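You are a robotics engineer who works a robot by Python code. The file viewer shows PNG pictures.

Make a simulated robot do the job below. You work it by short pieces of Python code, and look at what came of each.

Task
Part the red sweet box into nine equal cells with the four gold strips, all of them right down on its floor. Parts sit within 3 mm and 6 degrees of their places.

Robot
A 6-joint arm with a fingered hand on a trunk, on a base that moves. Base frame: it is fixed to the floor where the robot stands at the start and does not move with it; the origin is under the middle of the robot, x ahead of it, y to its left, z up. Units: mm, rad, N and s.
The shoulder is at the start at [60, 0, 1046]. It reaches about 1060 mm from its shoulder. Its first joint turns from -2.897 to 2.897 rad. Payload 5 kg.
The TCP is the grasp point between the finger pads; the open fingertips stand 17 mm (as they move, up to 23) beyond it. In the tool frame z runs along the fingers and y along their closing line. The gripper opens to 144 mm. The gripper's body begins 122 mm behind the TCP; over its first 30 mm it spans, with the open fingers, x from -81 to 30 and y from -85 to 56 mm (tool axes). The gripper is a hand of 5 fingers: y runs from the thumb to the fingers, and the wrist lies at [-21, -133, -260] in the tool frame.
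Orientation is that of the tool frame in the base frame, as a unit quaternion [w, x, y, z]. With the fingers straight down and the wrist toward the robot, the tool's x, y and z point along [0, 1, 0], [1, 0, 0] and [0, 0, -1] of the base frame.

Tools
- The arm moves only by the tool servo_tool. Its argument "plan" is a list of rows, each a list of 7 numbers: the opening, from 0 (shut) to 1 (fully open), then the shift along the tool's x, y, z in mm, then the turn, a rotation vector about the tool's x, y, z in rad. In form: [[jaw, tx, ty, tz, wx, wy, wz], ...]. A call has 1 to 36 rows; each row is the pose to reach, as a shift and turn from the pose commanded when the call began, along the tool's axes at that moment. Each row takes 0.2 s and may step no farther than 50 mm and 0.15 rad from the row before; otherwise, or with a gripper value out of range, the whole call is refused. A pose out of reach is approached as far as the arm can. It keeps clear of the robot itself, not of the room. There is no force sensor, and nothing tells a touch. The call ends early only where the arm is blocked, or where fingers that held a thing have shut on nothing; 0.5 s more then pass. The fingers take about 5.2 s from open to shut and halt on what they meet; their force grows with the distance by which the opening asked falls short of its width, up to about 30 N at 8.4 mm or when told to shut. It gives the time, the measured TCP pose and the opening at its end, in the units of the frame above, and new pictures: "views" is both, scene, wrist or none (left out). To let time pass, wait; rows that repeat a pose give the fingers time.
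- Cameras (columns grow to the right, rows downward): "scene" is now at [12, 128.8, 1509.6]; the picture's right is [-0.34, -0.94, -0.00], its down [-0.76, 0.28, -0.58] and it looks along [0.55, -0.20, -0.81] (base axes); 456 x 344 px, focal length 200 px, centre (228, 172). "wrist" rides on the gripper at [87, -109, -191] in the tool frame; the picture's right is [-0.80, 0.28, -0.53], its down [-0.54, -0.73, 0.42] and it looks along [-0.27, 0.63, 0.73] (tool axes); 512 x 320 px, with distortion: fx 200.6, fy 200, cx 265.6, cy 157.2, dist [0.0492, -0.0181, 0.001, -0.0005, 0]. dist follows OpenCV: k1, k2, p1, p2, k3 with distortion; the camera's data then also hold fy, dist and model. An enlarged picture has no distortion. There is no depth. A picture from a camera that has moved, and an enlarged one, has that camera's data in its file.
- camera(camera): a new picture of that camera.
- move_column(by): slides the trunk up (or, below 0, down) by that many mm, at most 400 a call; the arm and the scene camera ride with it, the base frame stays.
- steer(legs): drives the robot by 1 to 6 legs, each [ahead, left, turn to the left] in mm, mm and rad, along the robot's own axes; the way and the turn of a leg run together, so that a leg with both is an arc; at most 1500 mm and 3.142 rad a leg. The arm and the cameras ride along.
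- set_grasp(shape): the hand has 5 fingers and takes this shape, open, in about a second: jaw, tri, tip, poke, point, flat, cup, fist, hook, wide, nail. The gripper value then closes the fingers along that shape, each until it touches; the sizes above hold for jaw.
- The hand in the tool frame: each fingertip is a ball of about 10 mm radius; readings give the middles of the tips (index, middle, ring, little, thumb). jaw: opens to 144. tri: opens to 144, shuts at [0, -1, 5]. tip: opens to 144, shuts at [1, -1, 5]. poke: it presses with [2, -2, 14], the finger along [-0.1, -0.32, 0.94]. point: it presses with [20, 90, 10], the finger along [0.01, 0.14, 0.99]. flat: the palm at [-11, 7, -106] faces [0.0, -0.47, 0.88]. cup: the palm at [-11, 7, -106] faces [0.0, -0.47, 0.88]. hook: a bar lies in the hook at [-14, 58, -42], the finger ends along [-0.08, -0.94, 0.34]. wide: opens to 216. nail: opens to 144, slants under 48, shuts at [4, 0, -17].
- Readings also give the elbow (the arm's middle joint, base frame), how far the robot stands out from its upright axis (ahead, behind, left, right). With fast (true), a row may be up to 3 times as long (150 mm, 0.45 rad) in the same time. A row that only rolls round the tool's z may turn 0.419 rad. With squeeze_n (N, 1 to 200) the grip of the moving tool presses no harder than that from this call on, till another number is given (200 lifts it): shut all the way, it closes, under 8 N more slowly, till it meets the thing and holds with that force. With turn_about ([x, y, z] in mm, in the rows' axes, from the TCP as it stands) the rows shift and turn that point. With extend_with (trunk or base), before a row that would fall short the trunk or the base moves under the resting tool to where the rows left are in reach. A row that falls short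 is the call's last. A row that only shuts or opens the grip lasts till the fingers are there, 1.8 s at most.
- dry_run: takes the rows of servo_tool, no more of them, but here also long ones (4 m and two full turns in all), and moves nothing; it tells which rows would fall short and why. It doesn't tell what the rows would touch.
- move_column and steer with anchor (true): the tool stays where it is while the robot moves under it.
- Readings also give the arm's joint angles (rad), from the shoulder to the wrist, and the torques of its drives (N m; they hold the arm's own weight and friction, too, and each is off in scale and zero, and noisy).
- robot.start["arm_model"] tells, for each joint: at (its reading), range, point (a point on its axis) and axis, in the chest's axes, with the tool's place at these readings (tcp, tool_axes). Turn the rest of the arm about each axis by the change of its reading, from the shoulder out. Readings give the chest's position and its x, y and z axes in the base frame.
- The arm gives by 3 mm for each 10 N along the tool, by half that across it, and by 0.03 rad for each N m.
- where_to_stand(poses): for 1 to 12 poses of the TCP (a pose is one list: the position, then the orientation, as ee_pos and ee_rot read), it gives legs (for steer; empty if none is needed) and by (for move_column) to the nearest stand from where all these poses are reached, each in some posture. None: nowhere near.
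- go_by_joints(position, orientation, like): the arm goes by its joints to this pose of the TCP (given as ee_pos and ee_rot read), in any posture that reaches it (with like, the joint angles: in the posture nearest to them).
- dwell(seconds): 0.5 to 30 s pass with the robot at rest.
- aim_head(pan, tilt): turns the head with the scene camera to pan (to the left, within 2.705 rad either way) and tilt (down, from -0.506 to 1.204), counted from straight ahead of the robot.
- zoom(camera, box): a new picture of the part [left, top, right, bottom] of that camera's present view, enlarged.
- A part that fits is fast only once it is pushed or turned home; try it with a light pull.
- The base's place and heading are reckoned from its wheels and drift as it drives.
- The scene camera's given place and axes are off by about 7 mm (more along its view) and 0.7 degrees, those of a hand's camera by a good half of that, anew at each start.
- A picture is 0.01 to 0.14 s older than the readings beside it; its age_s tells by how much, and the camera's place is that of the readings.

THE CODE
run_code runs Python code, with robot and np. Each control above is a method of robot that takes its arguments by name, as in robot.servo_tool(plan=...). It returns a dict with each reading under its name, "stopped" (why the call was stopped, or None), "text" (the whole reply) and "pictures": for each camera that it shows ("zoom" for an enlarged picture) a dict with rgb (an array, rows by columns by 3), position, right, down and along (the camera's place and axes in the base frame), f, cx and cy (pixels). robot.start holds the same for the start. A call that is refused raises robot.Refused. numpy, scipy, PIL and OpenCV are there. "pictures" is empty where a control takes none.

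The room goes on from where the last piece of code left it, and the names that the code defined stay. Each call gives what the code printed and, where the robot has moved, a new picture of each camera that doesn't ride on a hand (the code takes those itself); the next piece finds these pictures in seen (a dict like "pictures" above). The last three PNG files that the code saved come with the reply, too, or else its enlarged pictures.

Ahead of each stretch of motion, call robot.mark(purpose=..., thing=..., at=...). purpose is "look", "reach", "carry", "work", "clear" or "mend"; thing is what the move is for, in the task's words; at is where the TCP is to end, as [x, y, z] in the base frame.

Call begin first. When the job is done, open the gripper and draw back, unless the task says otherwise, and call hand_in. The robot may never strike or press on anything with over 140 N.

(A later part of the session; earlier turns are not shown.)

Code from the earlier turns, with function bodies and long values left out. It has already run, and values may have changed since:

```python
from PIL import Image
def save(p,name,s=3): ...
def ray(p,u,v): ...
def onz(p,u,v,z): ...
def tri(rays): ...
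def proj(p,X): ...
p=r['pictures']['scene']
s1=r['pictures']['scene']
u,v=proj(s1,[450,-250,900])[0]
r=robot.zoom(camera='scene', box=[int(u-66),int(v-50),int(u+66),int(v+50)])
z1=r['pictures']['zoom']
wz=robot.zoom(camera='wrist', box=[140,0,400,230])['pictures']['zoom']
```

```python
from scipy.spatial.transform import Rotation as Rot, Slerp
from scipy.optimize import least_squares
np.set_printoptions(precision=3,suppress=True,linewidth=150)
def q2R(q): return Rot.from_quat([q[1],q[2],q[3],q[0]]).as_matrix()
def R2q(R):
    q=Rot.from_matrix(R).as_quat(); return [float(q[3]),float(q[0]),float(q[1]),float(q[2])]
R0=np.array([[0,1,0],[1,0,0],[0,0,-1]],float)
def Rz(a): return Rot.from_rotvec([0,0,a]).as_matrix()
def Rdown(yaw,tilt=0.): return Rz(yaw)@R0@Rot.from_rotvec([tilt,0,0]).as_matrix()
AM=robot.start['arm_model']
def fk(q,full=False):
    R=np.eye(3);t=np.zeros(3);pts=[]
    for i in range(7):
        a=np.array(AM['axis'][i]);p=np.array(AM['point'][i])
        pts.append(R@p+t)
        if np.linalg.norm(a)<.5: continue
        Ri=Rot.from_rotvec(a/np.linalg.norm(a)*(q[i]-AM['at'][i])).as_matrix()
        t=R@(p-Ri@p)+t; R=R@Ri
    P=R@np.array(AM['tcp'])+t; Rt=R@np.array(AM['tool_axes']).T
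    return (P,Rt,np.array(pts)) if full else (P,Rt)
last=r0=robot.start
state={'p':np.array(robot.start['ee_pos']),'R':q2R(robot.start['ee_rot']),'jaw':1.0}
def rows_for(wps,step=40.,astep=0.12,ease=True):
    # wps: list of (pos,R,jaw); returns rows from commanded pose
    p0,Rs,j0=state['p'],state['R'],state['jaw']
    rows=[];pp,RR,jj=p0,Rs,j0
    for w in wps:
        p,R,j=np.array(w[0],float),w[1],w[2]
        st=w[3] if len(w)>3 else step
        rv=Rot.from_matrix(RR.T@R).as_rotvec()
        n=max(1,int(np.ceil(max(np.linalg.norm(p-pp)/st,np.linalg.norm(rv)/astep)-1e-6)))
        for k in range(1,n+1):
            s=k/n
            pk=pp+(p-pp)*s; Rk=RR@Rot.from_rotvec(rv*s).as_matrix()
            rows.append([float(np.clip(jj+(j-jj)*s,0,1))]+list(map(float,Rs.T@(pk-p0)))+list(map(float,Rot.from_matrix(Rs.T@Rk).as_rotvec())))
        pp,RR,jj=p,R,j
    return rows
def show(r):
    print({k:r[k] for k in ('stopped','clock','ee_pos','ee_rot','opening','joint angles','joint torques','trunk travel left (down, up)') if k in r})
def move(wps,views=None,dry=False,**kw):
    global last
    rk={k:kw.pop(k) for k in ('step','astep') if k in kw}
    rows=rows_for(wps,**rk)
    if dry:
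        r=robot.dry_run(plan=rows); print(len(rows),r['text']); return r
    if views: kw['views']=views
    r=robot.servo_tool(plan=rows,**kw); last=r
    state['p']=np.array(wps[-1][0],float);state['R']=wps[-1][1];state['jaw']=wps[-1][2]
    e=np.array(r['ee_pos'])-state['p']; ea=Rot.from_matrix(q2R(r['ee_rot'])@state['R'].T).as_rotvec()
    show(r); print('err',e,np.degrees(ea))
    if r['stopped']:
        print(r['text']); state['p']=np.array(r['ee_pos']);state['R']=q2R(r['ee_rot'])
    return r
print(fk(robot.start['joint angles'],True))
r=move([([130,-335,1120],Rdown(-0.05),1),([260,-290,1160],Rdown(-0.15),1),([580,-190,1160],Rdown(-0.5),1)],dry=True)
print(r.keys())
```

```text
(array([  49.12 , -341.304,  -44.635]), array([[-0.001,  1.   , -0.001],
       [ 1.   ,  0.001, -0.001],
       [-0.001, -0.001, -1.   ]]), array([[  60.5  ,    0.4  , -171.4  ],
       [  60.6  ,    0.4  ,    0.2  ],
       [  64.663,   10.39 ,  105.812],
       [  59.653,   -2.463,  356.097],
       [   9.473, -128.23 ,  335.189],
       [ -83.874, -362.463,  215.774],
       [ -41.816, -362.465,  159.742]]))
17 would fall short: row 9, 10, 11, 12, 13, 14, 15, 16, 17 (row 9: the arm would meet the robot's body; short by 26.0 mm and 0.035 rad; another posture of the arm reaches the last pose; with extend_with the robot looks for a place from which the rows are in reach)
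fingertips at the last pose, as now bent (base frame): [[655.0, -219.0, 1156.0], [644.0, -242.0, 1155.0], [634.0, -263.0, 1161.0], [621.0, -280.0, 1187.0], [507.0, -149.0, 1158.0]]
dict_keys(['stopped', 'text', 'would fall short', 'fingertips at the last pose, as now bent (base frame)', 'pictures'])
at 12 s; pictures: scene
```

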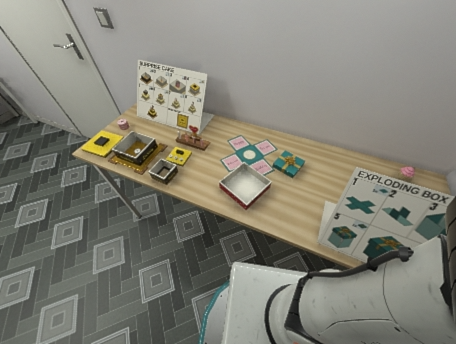

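```python
robot.mark(purpose='look', thing='gold strips', at=[49,-342,1130])
r=robot.move_column(by=130); show(r); print(r['text'])
last=r; state['p']=np.array(r['ee_pos']); state['R']=q2R(r['ee_rot'])
s2=robot.camera(camera='scene')['pictures']['scene']
def zoomat(cam,X,half=38,p=None):
    if p is None: p=robot.camera(camera=cam)['pictures'][cam]
    H,W=p['rgb'].shape[:2]
    u,v=proj(p,X)[0]; hh=half*H/W
    u=min(max(u,half),W-half); v=min(max(v,hh),H-hh)
    return robot.zoom(camera=cam,box=[float(u-half),float(v-hh),float(u+half),float(v+hh)])['pictures']['zoom']
z=zoomat('scene',[600,-350,830],60); save(z,'z1.png',2)
zb1=zoomat('scene',[520,170,830],38); save(zb1,'z2.png',2)
```

```text
{'stopped': None, 'clock': 13.9, 'ee_pos': [48.0, -341.7, 1130.1], 'ee_rot': [0.001, 0.708, 0.707, 0.001], 'opening': 143.5, 'joint angles': [1.951, -0.101, 0.0, 2.117, 0.077, 1.716, -2.656], 'joint torques': [-0.49, -15.07, -0.32, -12.97, 2.11, 1.88, 0.07], 'trunk travel left (down, up)': [-585.0, 5.0]}
clock: 13.9
ee_pos: [48.0, -341.7, 1130.1]
ee_rot: [0.001, 0.708, 0.707, 0.001]
opening: 143.5
shape: jaw
fingertips: [[8.7, 81.7, 4.2], [-16.1, 81.3, 6.6], [-38.2, 83.5, 0.7], [-61.1, 80.1, -26.2], [-0.4, -82.9, 2.6]]
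joint angles: [1.951, -0.101, 0.0, 2.117, 0.077, 1.716, -2.656]
joint torques: [-0.49, -15.07, -0.32, -12.97, 2.11, 1.88, 0.07]
elbow: [56.9, -2.0, 1533.4]
trunk travel left (down, up): [-585.0, 5.0]
robot x, y, heading: [0.8, -1.5, -0.003]
stands out: [319.0, 319.0, 319.0, 430.0]
chest position: [-1.3, -0.1, 1174.5]
chest axes: [[1.0, 0.0, 0.0006], [0.0, 1.0, 0.0004], [-0.0006, -0.0004, 1.0]]
head pan, tilt: [0.15, 0.899]
at 14 s; pictures: scene, z1.png, z2.png
```

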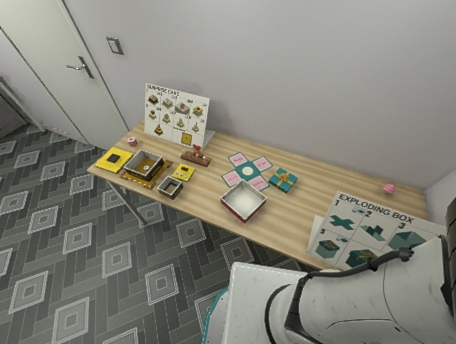

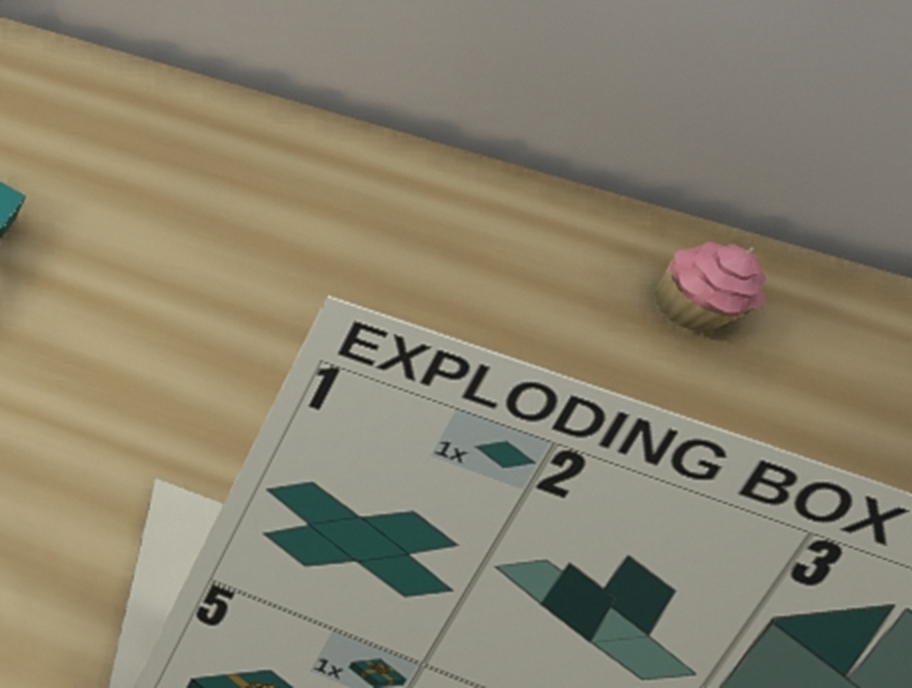

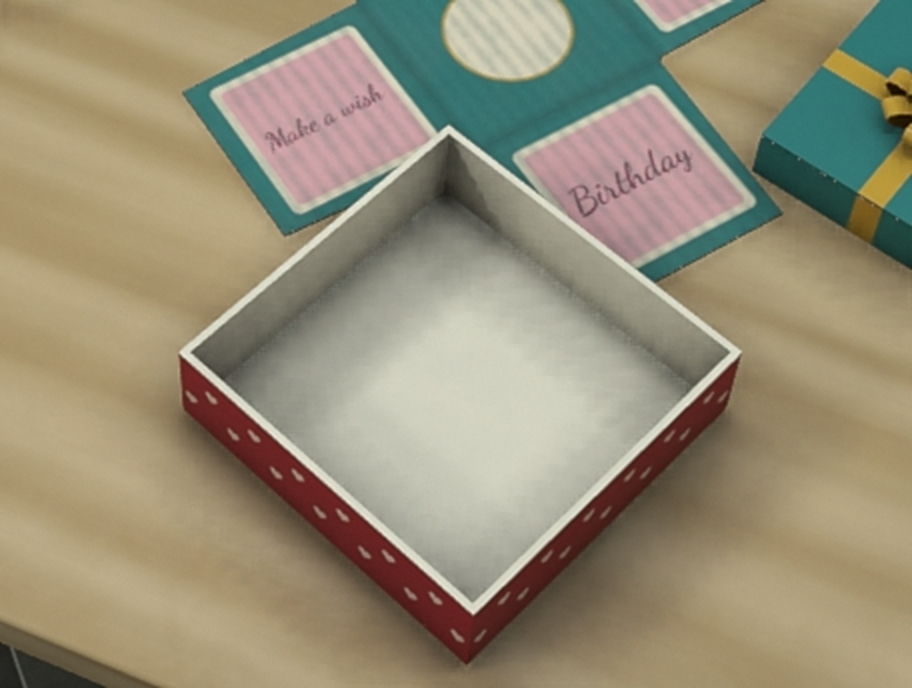

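```python
rng_=np.array(AM['range']); idx=[0,1,3,4,5,6]
def ik(P,R,q0=None,chest=None):
    if q0 is None: q0=last['joint angles']
    if chest is None: chest=last['chest position']
    q0=np.array(q0,float); P=np.array(P)-np.array(chest)
    def f(x):
        q=np.zeros(7);q[idx]=x;p,r=fk(q)
        return np.r_[(p-P),200*Rot.from_matrix(r@R.T).as_rotvec()]
    s=least_squares(f,np.clip(q0[idx],rng_[idx,0]+1e-3,rng_[idx,1]-1e-3),bounds=(rng_[idx,0],rng_[idx,1]))
    q=np.zeros(7);q[idx]=s.x
    return q,np.linalg.norm(s.fun)
def ikpath(wps,q=None,chest=None,n=4):
    pp,RR=state['p'],state['R']
    if q is not None: pp,RR=fk(q); pp=pp+np.array(chest if chest is not None else last['chest position'])
    for w in wps:
        rv=Rot.from_matrix(RR.T@w[1]).as_rotvec()
        for k in range(1,n+1):
            q,e=ik(pp+(np.array(w[0])-pp)*k/n,RR@Rot.from_rotvec(rv*k/n).as_matrix(),q,chest)
        pp,RR=np.array(w[0],float),w[1]
        pts=fk(q,True)[2]+np.array(chest if chest is not None else last['chest position'])
        print(np.round(w[0]),q,round(e,1),'elbow',pts[3].round(),'w',pts[5].round(),pts[6].round())
    return q
wps=[([170,-370,1135],Rdown(-0.1),1),([330,-370,1140],Rdown(-0.25),1),([500,-300,1140],Rdown(-0.4),1),([620,-160,1130],Rdown(-0.55),1)]
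ikpath(wps)
r=move(wps,dry=True)
```

```text
[ 170 -370 1135] [ 1.635 -0.139  0.     2.14   0.287  1.434 -2.224] 0.0 elbow [  60.   11. 1530.] w [  35. -378. 1395.] [  77. -382. 1339.]
[ 330 -370 1140] [ 1.208 -0.133  0.     2.12   0.422  1.024 -1.613] 0.0 elbow [  57.    8. 1531.] w [ 196. -358. 1400.] [ 236. -368. 1344.]
[ 500 -300 1140] [ 0.714 -0.059  0.     2.046  0.19   0.652 -0.727] 0.0 elbow [  73.  -11. 1530.] w [ 369. -268. 1400.] [ 408. -284. 1344.]
[ 620 -160 1130] [ 0.245  0.058  0.     1.942 -0.517  0.633  0.391] 0.0 elbow [ 117.  -14. 1526.] w [ 495. -108. 1390.] [ 531. -130. 1334.]
19 every row is in reach
fingertips at the last pose, as now bent (base frame): [[695.0, -193.0, 1124.0], [682.0, -215.0, 1123.0], [671.0, -235.0, 1129.0], [657.0, -253.0, 1155.0], [550.0, -116.0, 1126.0]]
at 14 s; pictures: scene
```

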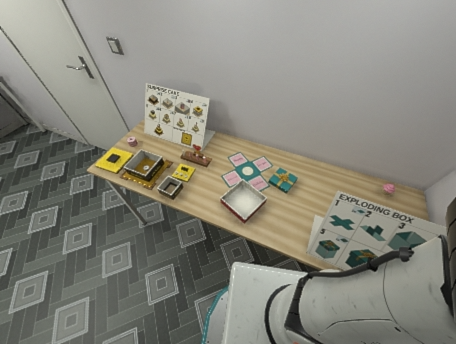

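```python
wps=[([170,-365,1137],Rdown(-0.12),1),([330,-375,1142],Rdown(-0.3),1),([630,-340,1140],Rdown(-0.7),1)]
ikpath(wps)
r=move(wps,dry=True)
if 'every row' in r['text']:
    robot.mark(purpose='look', thing='gold strips', at=[630,-340,1140])
    r=move(wps,views='both')
    w1=r['pictures']['wrist']; save(w1,'w.png',2)
```

```text
[ 170 -365 1137] [ 1.637 -0.163  0.     2.157  0.291  1.427 -2.204] 0.0 elbow [  61.   19. 1530.] w [  35. -370. 1397.] [  77. -375. 1341.]
[ 330 -375 1142] [ 1.204 -0.138  0.     2.121  0.418  0.992 -1.549] 0.0 elbow [  56.   10. 1530.] w [ 196. -356. 1402.] [ 237. -368. 1346.]
[ 630 -340 1140] [ 0.537  0.266  0.     1.658 -0.352  0.679  0.104] 0.0 elbow [ 172.  -66. 1506.] w [ 514. -270. 1400.] [ 547. -298. 1344.]
17 every row is in reach
fingertips at the last pose, as now bent (base frame): [[699.0, -384.0, 1134.0], [684.0, -404.0, 1133.0], [670.0, -422.0, 1139.0], [653.0, -437.0, 1165.0], [568.0, -286.0, 1136.0]]
{'stopped': None, 'clock': 18.5, 'ee_pos': [631.6, -339.1, 1139.8], 'ee_rot': [-0.001, 0.906, 0.423, -0.001], 'opening': 143.9, 'joint angles': [0.536, 0.267, 0.0, 1.658, -0.353, 0.681, 0.101], 'joint torques': [0.04, -28.78, -0.32, -16.17, -0.3, -2.06, 0.06], 'trunk travel left (down, up)': [-585.0, 5.0]}
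err [ 1.6  0.9 -0.2] [0.056 0.152 0.162]
at 19 s; pictures: scene, w.png
```

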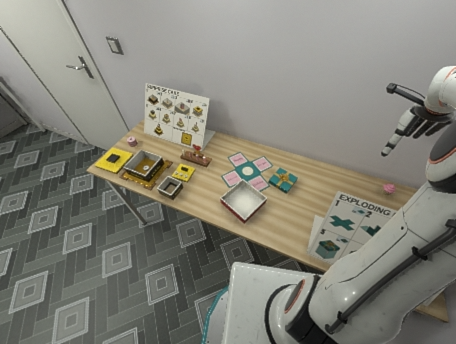

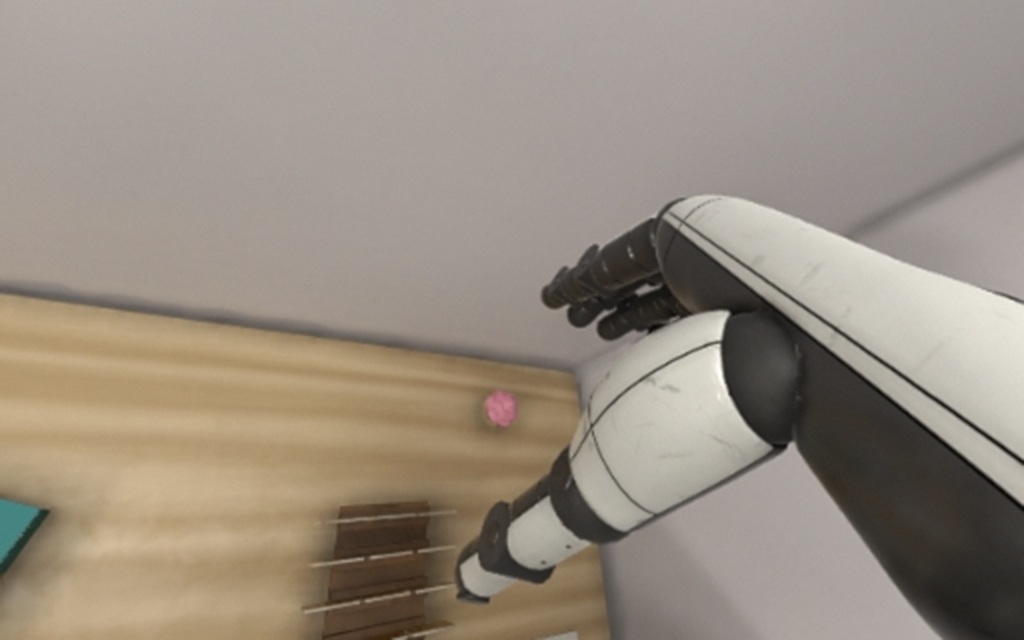

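```python
wz1=robot.zoom(camera='wrist',box=[130,240,258,320])['pictures']['zoom']; save(wz1,'z1.png',2.5)
print({k:v for k,v in wz1.items() if k!='rgb'})
for a in [(315,524),(457,512),(311,565),(454,547),(303,612),(452,586),(452,625)]:
    print(onz(w1,a[0]/2,a[1]/2,850))
```

```text
{'position': array([ 604.8, -203.3, 1331.8]), 'right': array([-0.292, -0.792,  0.535]), 'down': array([-0.906,  0.05 , -0.42 ]), 'along': array([ 0.306, -0.608, -0.733]), 'f': 821.5, 'cx': 541.9, 'cy': -331.5, 'age_s': 0.033}
[ 603.248 -267.961  850.   ]
[ 566.494 -407.633  850.   ]
[ 570.609 -261.447  850.   ]
[ 534.522 -395.968  850.   ]
[ 537.291 -252.044  850.   ]
[ 501.207 -385.441  850.   ]
[ 469.597 -377.729  850.   ]
at 19 s; pictures: z1.png
```

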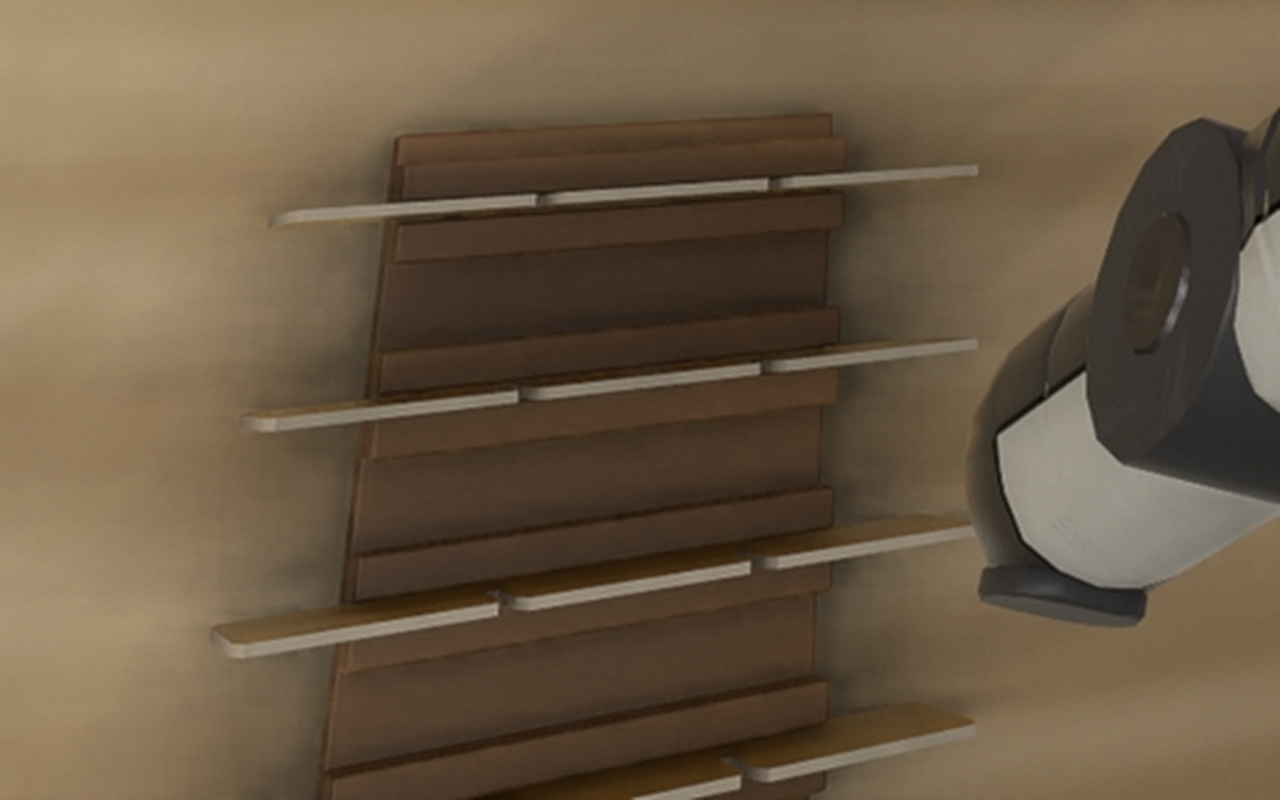

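```python
a=robot.zoom(camera='wrist',box=[148,267,233,320])['pictures']['zoom']
def enh(p,name,s=2.5,g=0.6,crop=None):
    a=p['rgb'].astype(float)/255
    if crop is not None: a=a[crop[1]:crop[3],crop[0]:crop[2]]
    a=(np.clip(a/np.percentile(a,99.7),0,1)**g*255).astype(np.uint8)
    Image.fromarray(a).resize((int(a.shape[1]*s),int(a.shape[0]*s)),Image.BICUBIC).save(name)
wz2=a
enh(a,'z1.png',3,0.8)
wz3=robot.zoom(camera='wrist',box=[148,245,233,298])['pictures']['zoom']
enh(wz3,'z2.png',3,0.8)
```

```text
at 19 s; pictures: z1.png, z2.png
```

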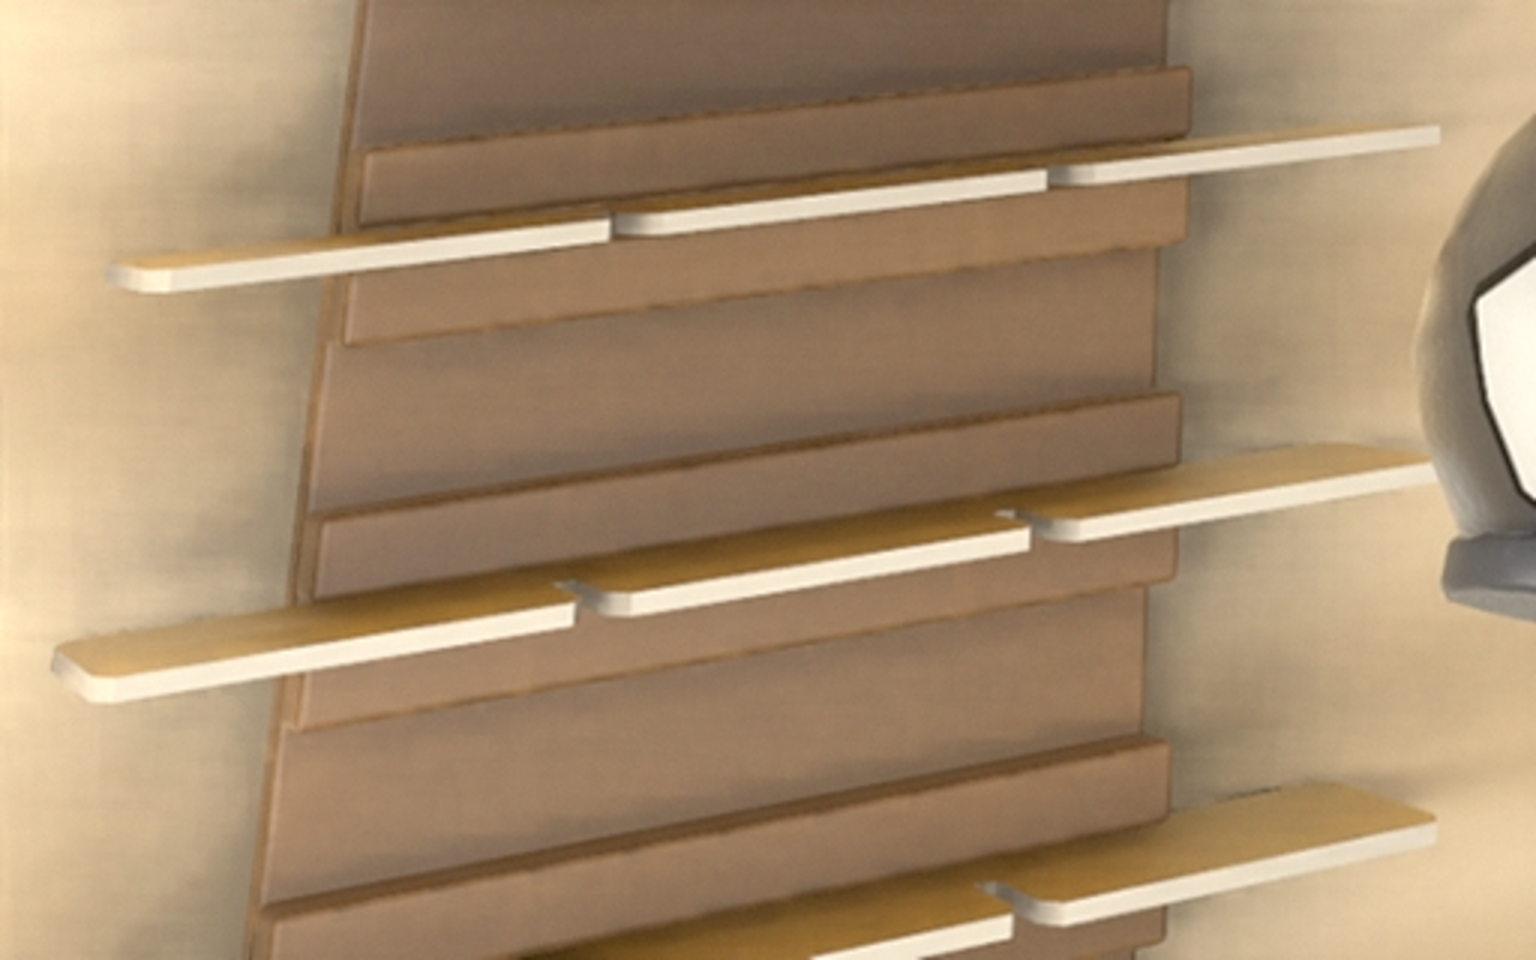

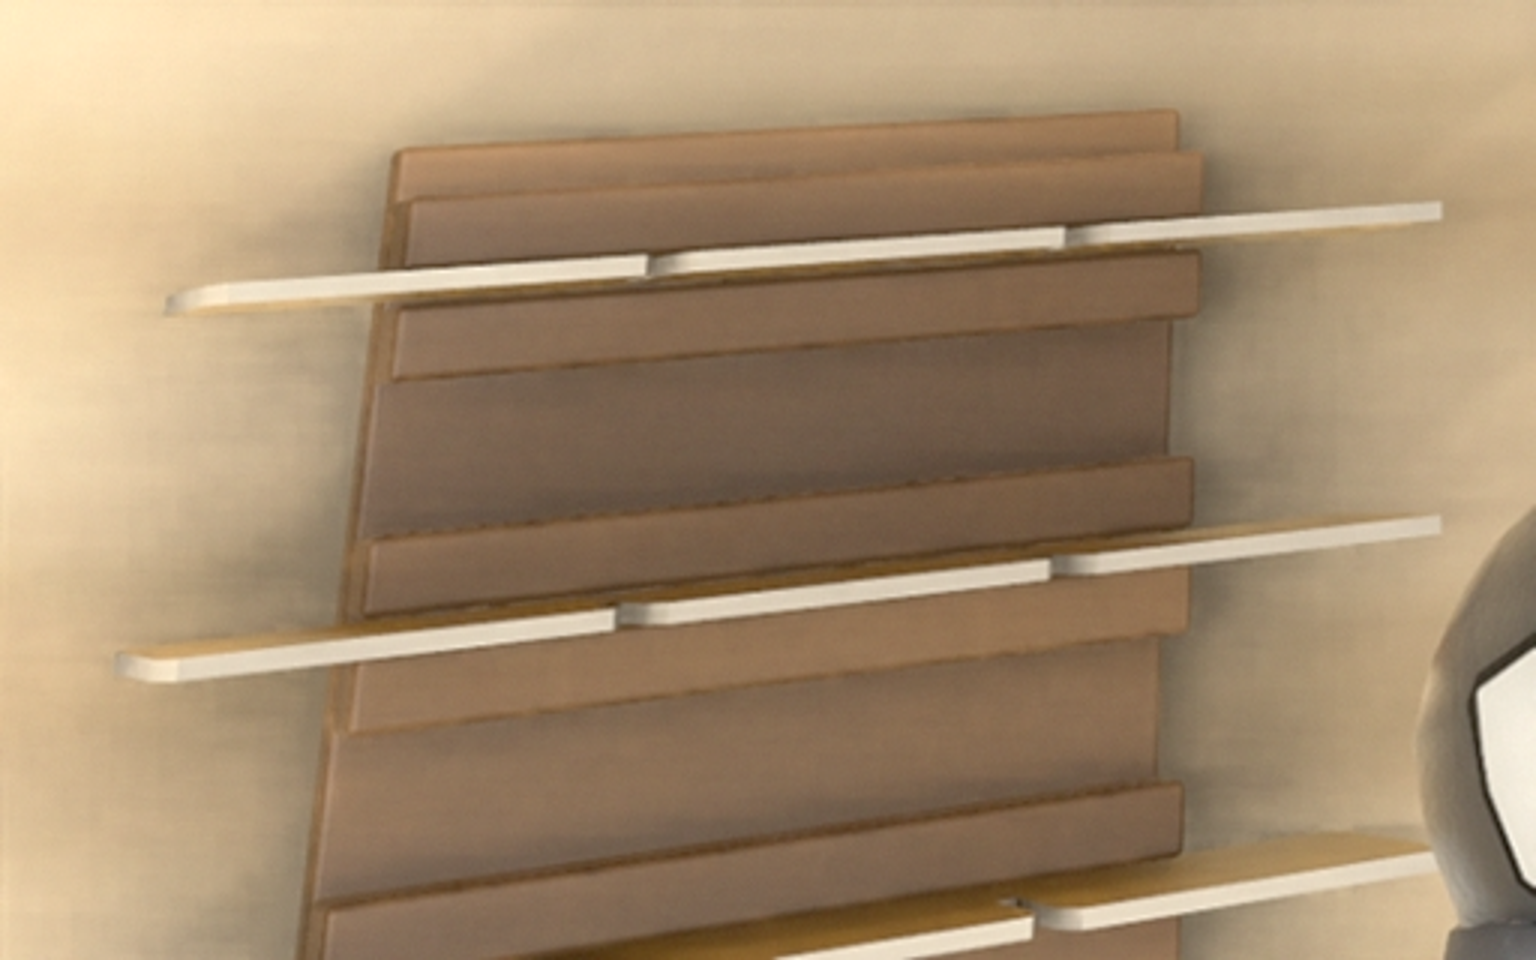

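```python
ta=-0.263
N=np.array([np.cos(ta),np.sin(ta),0]);T=np.array([-np.sin(ta),np.cos(ta),0]);Z=np.array([0,0,1.])
def ntz(n,t,z): return n*N+t*T+z*Z
def tontz(p): return np.array([np.dot(p,N),np.dot(p,T),p[2]])
def Rh(yaw,side=0.,pitch=0.):
    # yaw: azimuth of tool y (deg); side: turn about tool y (deg); pitch: turn about horizontal x before side
    return Rz(np.radians(yaw))@R0@Rot.from_rotvec([np.radians(pitch),0,0]).as_matrix()@Rot.from_rotvec([0,np.radians(side),0]).as_matrix()
for sg,ys in ((-1,[-80,-120,-160,-195]),(1,[0,40,80,120,165])):
    print('dir',sg)
    wps=[(ntz(640,-175,1100),Rh(y),1) for y in ys]+[(ntz(652,-175,950),Rh(ys[-1]),1),(ntz(652,-175,840),Rh(ys[-1]),1),(ntz(548,-175,840),Rh(ys[-1]),1)]
    ikpath(wps)
for zz in (845,850):
    c=[onz(zb1,u/2,v/2,zz) for u,v in [(179,354),(449,125),(742,352),(473,614)]]
    print(np.array(c),[ (np.linalg.norm(c[i]-c[i-1]).round(1),np.degrees(np.arctan2(*(c[i]-c[i-1])[1::-1])).round(1)) for i in range(4)])
```

```text
dir -1
[ 572. -335. 1100.] [ 0.42   0.25   0.     1.783 -0.988  0.995  1.13 ] 0.0 elbow [ 177.  -51. 1508.] w [ 528. -208. 1360.] [ 536. -249. 1304.]
[ 572. -335. 1100.] [ 0.359  0.484  0.     1.453 -1.144  1.646  1.427] 0.0 elbow [ 249.  -70. 1470.] w [ 621. -209. 1360.] [ 600. -246. 1304.]
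[ 572. -335. 1100.] [ 0.406  0.767  0.     1.002 -1.311  2.341  1.5  ] 0.0 elbow [ 314. -108. 1403.] w [ 691. -270. 1360.] [ 651. -284. 1304.]
[ 572. -335. 1100.] [ 0.495  0.913  0.     0.746 -1.462  2.862  1.571] 10.8 elbow [ 330. -144. 1361.] w [ 692. -340. 1363.] [ 654. -331. 1305.]
[ 584. -338.  950.] [ 0.493  1.153  0.     0.691 -1.128  2.495  1.923] 0.0 elbow [ 361. -160. 1283.] w [ 718. -352. 1210.] [ 678. -342. 1154.]
[ 584. -338.  840.] [ 0.493  1.318  0.     0.657 -0.953  2.255  2.112] 0.0 elbow [ 373. -167. 1226.] w [ 718. -352. 1100.] [ 678. -342. 1044.]
[ 484. -311.  840.] [ 0.53   0.963  0.     1.34  -0.709  1.769  2.394] 0.0 elbow [ 332. -158. 1345.] w [ 618. -325. 1100.] [ 577. -315. 1044.]
dir 1
[ 572. -335. 1100.] [ 0.758  0.273  0.     1.753  0.445  0.853 -1.401] 0.0 elbow [ 159.  -91. 1506.] w [ 439. -357. 1360.] [ 481. -357. 1304.]
[ 572. -335. 1100.] [ 0.804  0.516  0.     1.404  0.253  1.488 -2.166] 0.0 elbow [ 207. -150. 1464.] w [ 484. -437. 1360.] [ 516. -410. 1304.]
[ 572. -335. 1100.] [ 0.747  0.802  0.     0.944 -0.226  2.185 -2.909] 0.0 elbow [ 269. -191. 1393.] w [ 570. -470. 1360.] [ 578. -429. 1304.]
[ 572. -335. 1100.] [ 0.566  0.655  0.     1.152 -0.429  1.954 -3.002] 91.4 elbow [ 271. -132. 1432.] w [ 615. -351. 1374.] [ 607. -329. 1308.]
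[ 572. -335. 1100.] [ 0.302  0.428  0.     1.642 -0.82   1.459 -3.002] 171.8 elbow [ 237.  -54. 1481.] w [ 598. -167. 1319.] [ 583. -189. 1254.]
[ 584. -338.  950.] [ 0.326  0.682  0.     1.605 -0.771  1.287 -3.002] 144.5 elbow [ 303.  -81. 1425.] w [ 620. -188. 1185.] [ 600. -208. 1121.]
[ 584. -338.  840.] [ 0.343  0.884  0.     1.538 -0.741  1.171 -3.002] 128.2 elbow [ 343. -100. 1369.] w [ 626. -201. 1086.] [ 603. -219. 1022.]
[ 484. -311.  840.] [ 0.368  0.746  0.     1.824 -0.742  1.099 -3.002] 110.1 elbow [ 313.  -96. 1409.] w [ 551. -188. 1085.] [ 523. -204. 1022.]
[[490.237 275.213 845.   ]
 [615.298 183.765 845.   ]
 [523.758  60.555 845.   ]
 [399.896 152.476 845.   ]] [(np.float64(152.4), np.float64(53.6)), (np.float64(154.9), np.float64(-36.2)), (np.float64(153.5), np.float64(-126.6)), (np.float64(154.2), np.float64(143.4))]
[[487.285 274.537 850.   ]
 [611.564 183.662 850.   ]
 [520.596  61.224 850.   ]
 [397.51  152.569 850.   ]] [(np.float64(151.4), np.float64(53.6)), (np.float64(154.0), np.float64(-36.2)), (np.float64(152.5), np.float64(-126.6)), (np.float64(153.3), np.float64(143.4))]
at 19 s; pictures: none, as the robot has not moved
```

```python
print(tontz(onz(w1,1,293/2,798)),tontz(onz(w1,575/2,372/2,798)),tontz(onz(w1,608/2,638/2,798)),tontz(onz(w1,577/2,632/2,800)))
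hz=robot.zoom(camera='scene',box=[326,62,456,170])['pictures']['zoom']; save(hz,'z1.png',3)
P=np.array(last['ee_pos']);R=q2R(last['ee_rot'])
from PIL import ImageDraw
def overlay(p,name,pts=(),lines=(),s=3,g=1.0,crop=None):
    a=p['rgb'].astype(float)/255
    a=(np.clip(a/np.percentile(a,99.8),0,1)**g*255).astype(np.uint8)
    im=Image.fromarray(a).resize((int(a.shape[1]*s),int(a.shape[0]*s)),Image.BICUBIC); d=ImageDraw.Draw(im)
    for X in pts:
        u,v=proj(p,X)[0]*s; d.ellipse([u-2,v-2,u+2,v+2],fill=(255,0,0))
    for L in lines:
        uv=proj(p,np.array(L))*s; d.line([tuple(x) for x in uv],fill=(0,255,0),width=1)
    if crop: im=im.crop(crop)
    im.save(name)
overlay(hz,'z1.png',[P+R@np.array(x) for x in [[0,0,0],[-21,-133,-260],[87,-109,-191]]+last['fingertips']])
print(hz['f'],np.dot(P+R@np.array([-21,-133,-260])-hz['position'],hz['along']))
```

```text
[865.856 181.41  798.   ] [ 867.631 -493.918  798.   ] [ 492.642 -489.007  798.   ] [ 507.696 -436.746  800.   ]
636.7 454.21434790586204
at 19 s; pictures: z1.png
```

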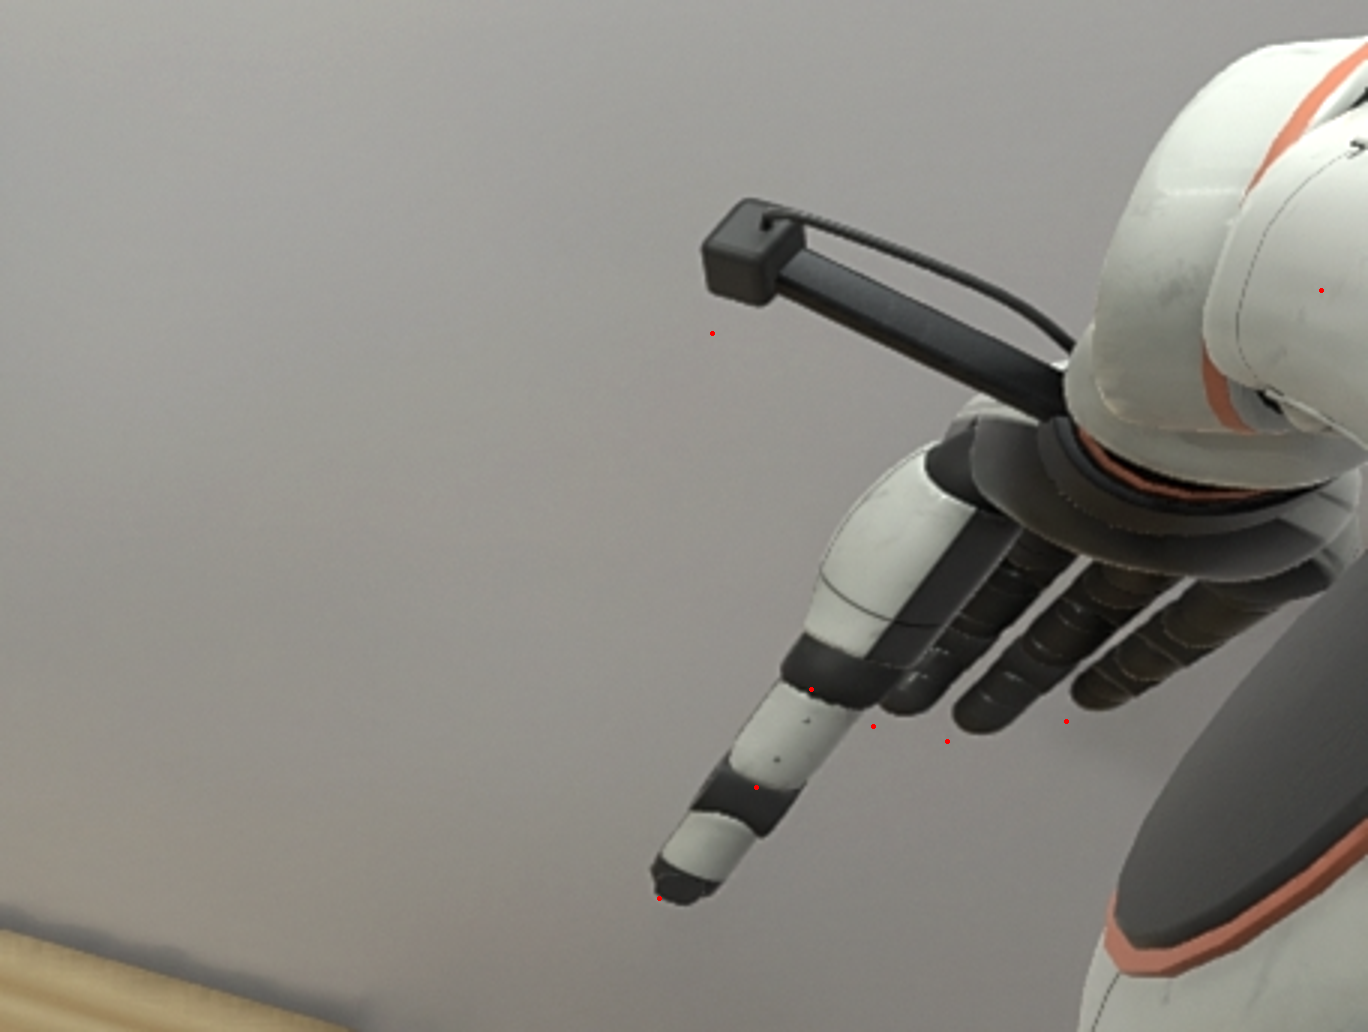

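```python
def tag(p,r=None):
    r=r or last
    p['P']=np.array(r['ee_pos']);p['R']=q2R(r['ee_rot']);p['tips']=np.array(r['fingertips']);p['q']=r['joint angles'];return p
for p in (w1,wz1,wz2,wz3,hz): tag(p)
wps=[(ntz(635,-175,1020),Rh(-120),0.55)]
r=move(wps+[(ntz(645,-175,905),Rh(-195),0.11)],dry=True)
if 'every row' in r['text']:
    robot.mark(purpose='reach', thing='first gold strip', at=list(ntz(652,-175,840)))
    r=move(wps,views='both')
    w2=tag(r['pictures']['wrist']); save(w2,'w.png',2)
    wz4=tag(zoomat('wrist',ntz(600,-175,835),70,w2)); enh(wz4,'z1.png',3,0.8)
```

```text
23 every row is in reach
fingertips at the last pose, as now bent (base frame): [[497.0, -324.0, 899.0], [503.0, -299.0, 898.0], [508.0, -277.0, 904.0], [516.0, -256.0, 931.0], [658.0, -357.0, 901.0]]
{'stopped': None, 'clock': 21.4, 'ee_pos': [568.9, -333.2, 1020.3], 'ee_rot': [0.001, 0.966, -0.26, 0.001], 'opening': 79.2, 'joint angles': [0.358, 0.555, 0.0, 1.55, -1.107, 1.475, 1.609], 'joint torques': [0.54, -30.89, -0.3, -12.59, -2.15, -0.08, 0.04], 'trunk travel left (down, up)': [-585.0, 5.0]}
err [1.231 0.869 0.3  ] [-0.14  -0.081 -0.128]
at 21 s; pictures: scene, w.png, z1.png
```

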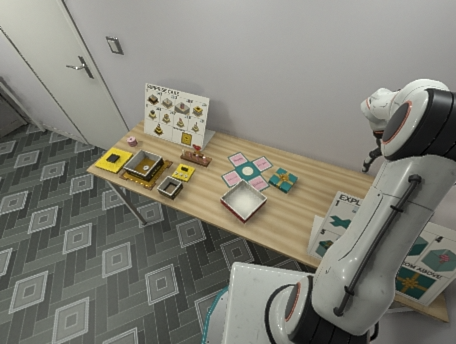

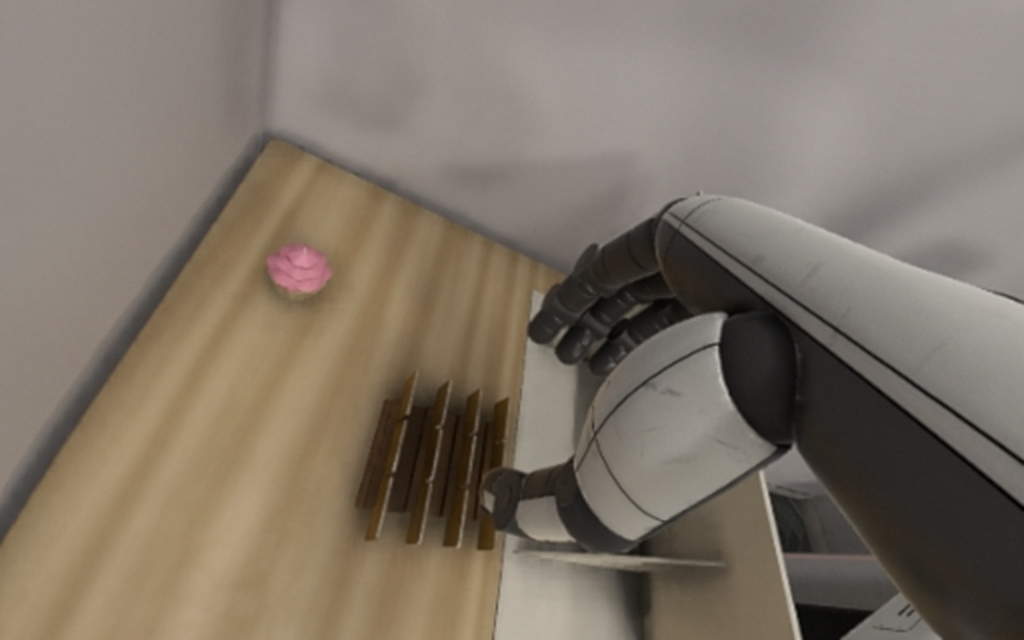

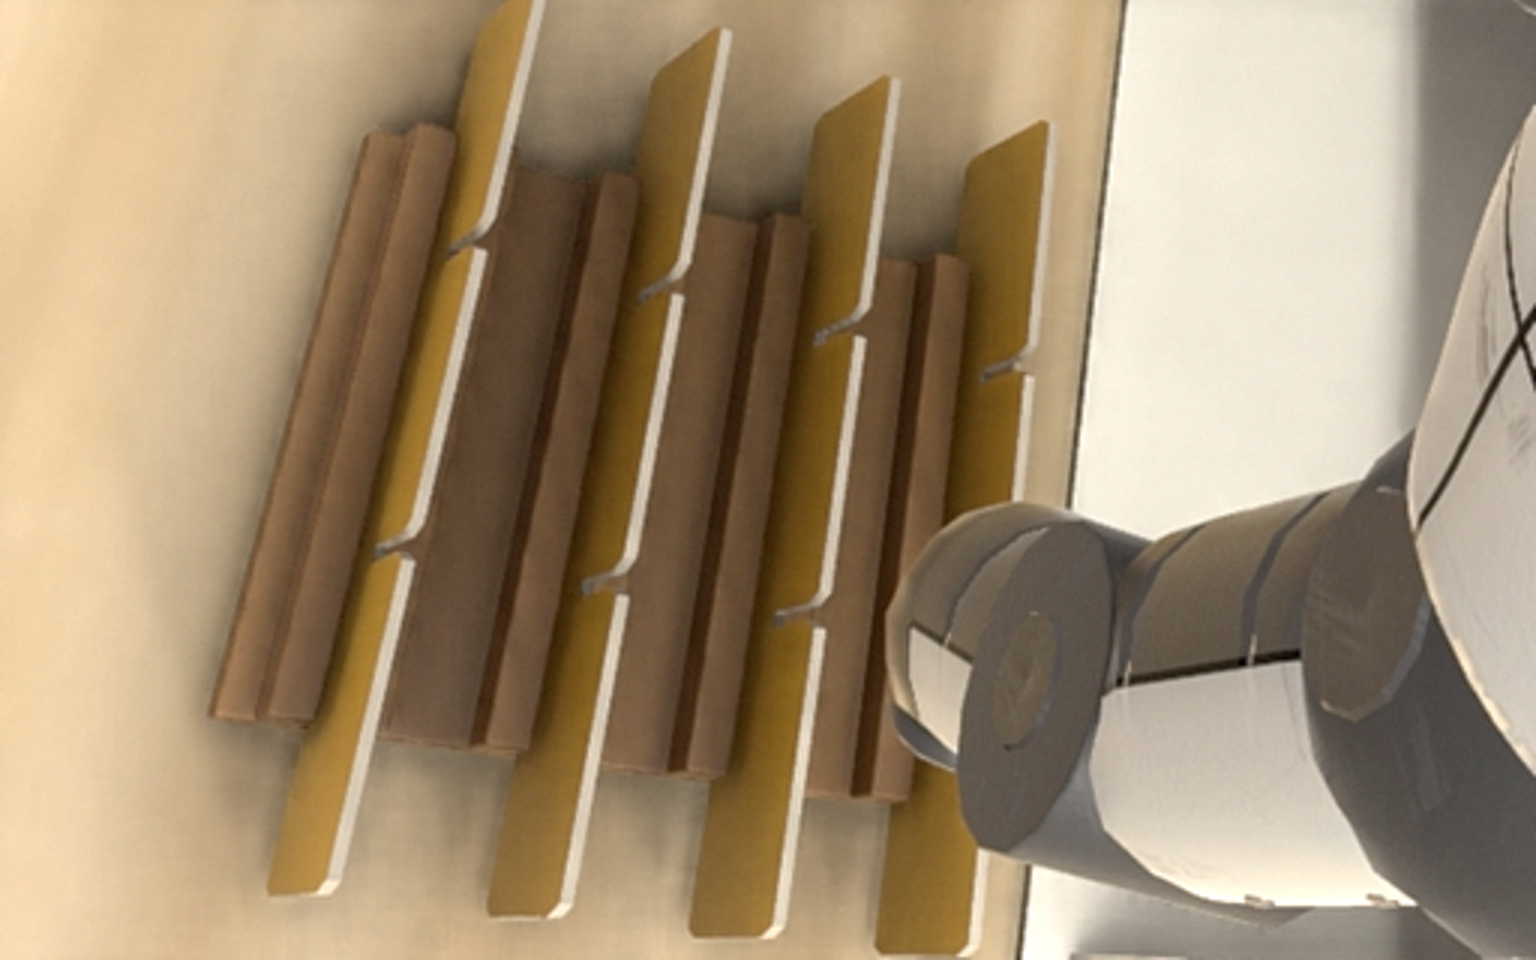

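```python
wz5=tag(zoomat('wrist',ntz(630,-205,835),43,w2)); wz6=tag(zoomat('wrist',ntz(630,-140,835),43,w2))
for n,a,b in [('s1 near',(646,266),(406,561)),('s1 far',(1064,237),(478,250)),('s2 near',(615,619),(622,595)),('s2 far',(1051,569),(676,294)),('s3 far',(1031,924),(859,337)),('base L',(400,150),(213,714)),('base R',(1177,110),(368,133)),('rail L',(413,203),(270,716)),('rail R',(1203,152),(419,123)),('rail2 L',(372,546),(486,747)),('rail2 R',(1195,459),(608,170))]:
    X,e=tri([ray(wz3,a[0]/3,a[1]/3),ray(wz4,b[0]/3,b[1]/3)]);print(n,tontz(X),round(e[0],2))
enh(wz5,'z1.png',3,.8);enh(wz6,'z2.png',3,.8)
hz2=tag(zoomat('scene',np.array(last['ee_pos'])+[0,30,20],40)); save(hz2,'z3.png',2)
print(last['fingertips'])
```

```text
s1 near [ 653.952 -155.863  823.34 ] 0.02
s1 far [ 654.192 -206.552  822.924] 0.22
s2 near [ 617.737 -156.003  824.111] 0.09
s2 far [ 617.92  -206.701  823.47 ] 0.17
s3 far [ 582.06  -206.08   824.646] 0.28
base L [ 670.017 -133.939  785.311] 0.41
base R [ 670.5   -234.176  785.384] 0.38
rail L [ 663.374 -133.802  797.458] 0.14
rail R [ 664.356 -233.847  797.909] 0.64
rail2 L [ 626.988 -133.836  796.322] 0.07
rail2 R [ 627.755 -233.633  799.083] 0.55
[[8.4, 50.0, 6.0], [-14.8, 48.9, 6.6], [-39.5, 50.4, 0.3], [-60.1, 54.9, -17.5], [-0.2, -49.9, 4.7]]
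at 21 s; pictures: z1.png, z2.png, z3.png
```

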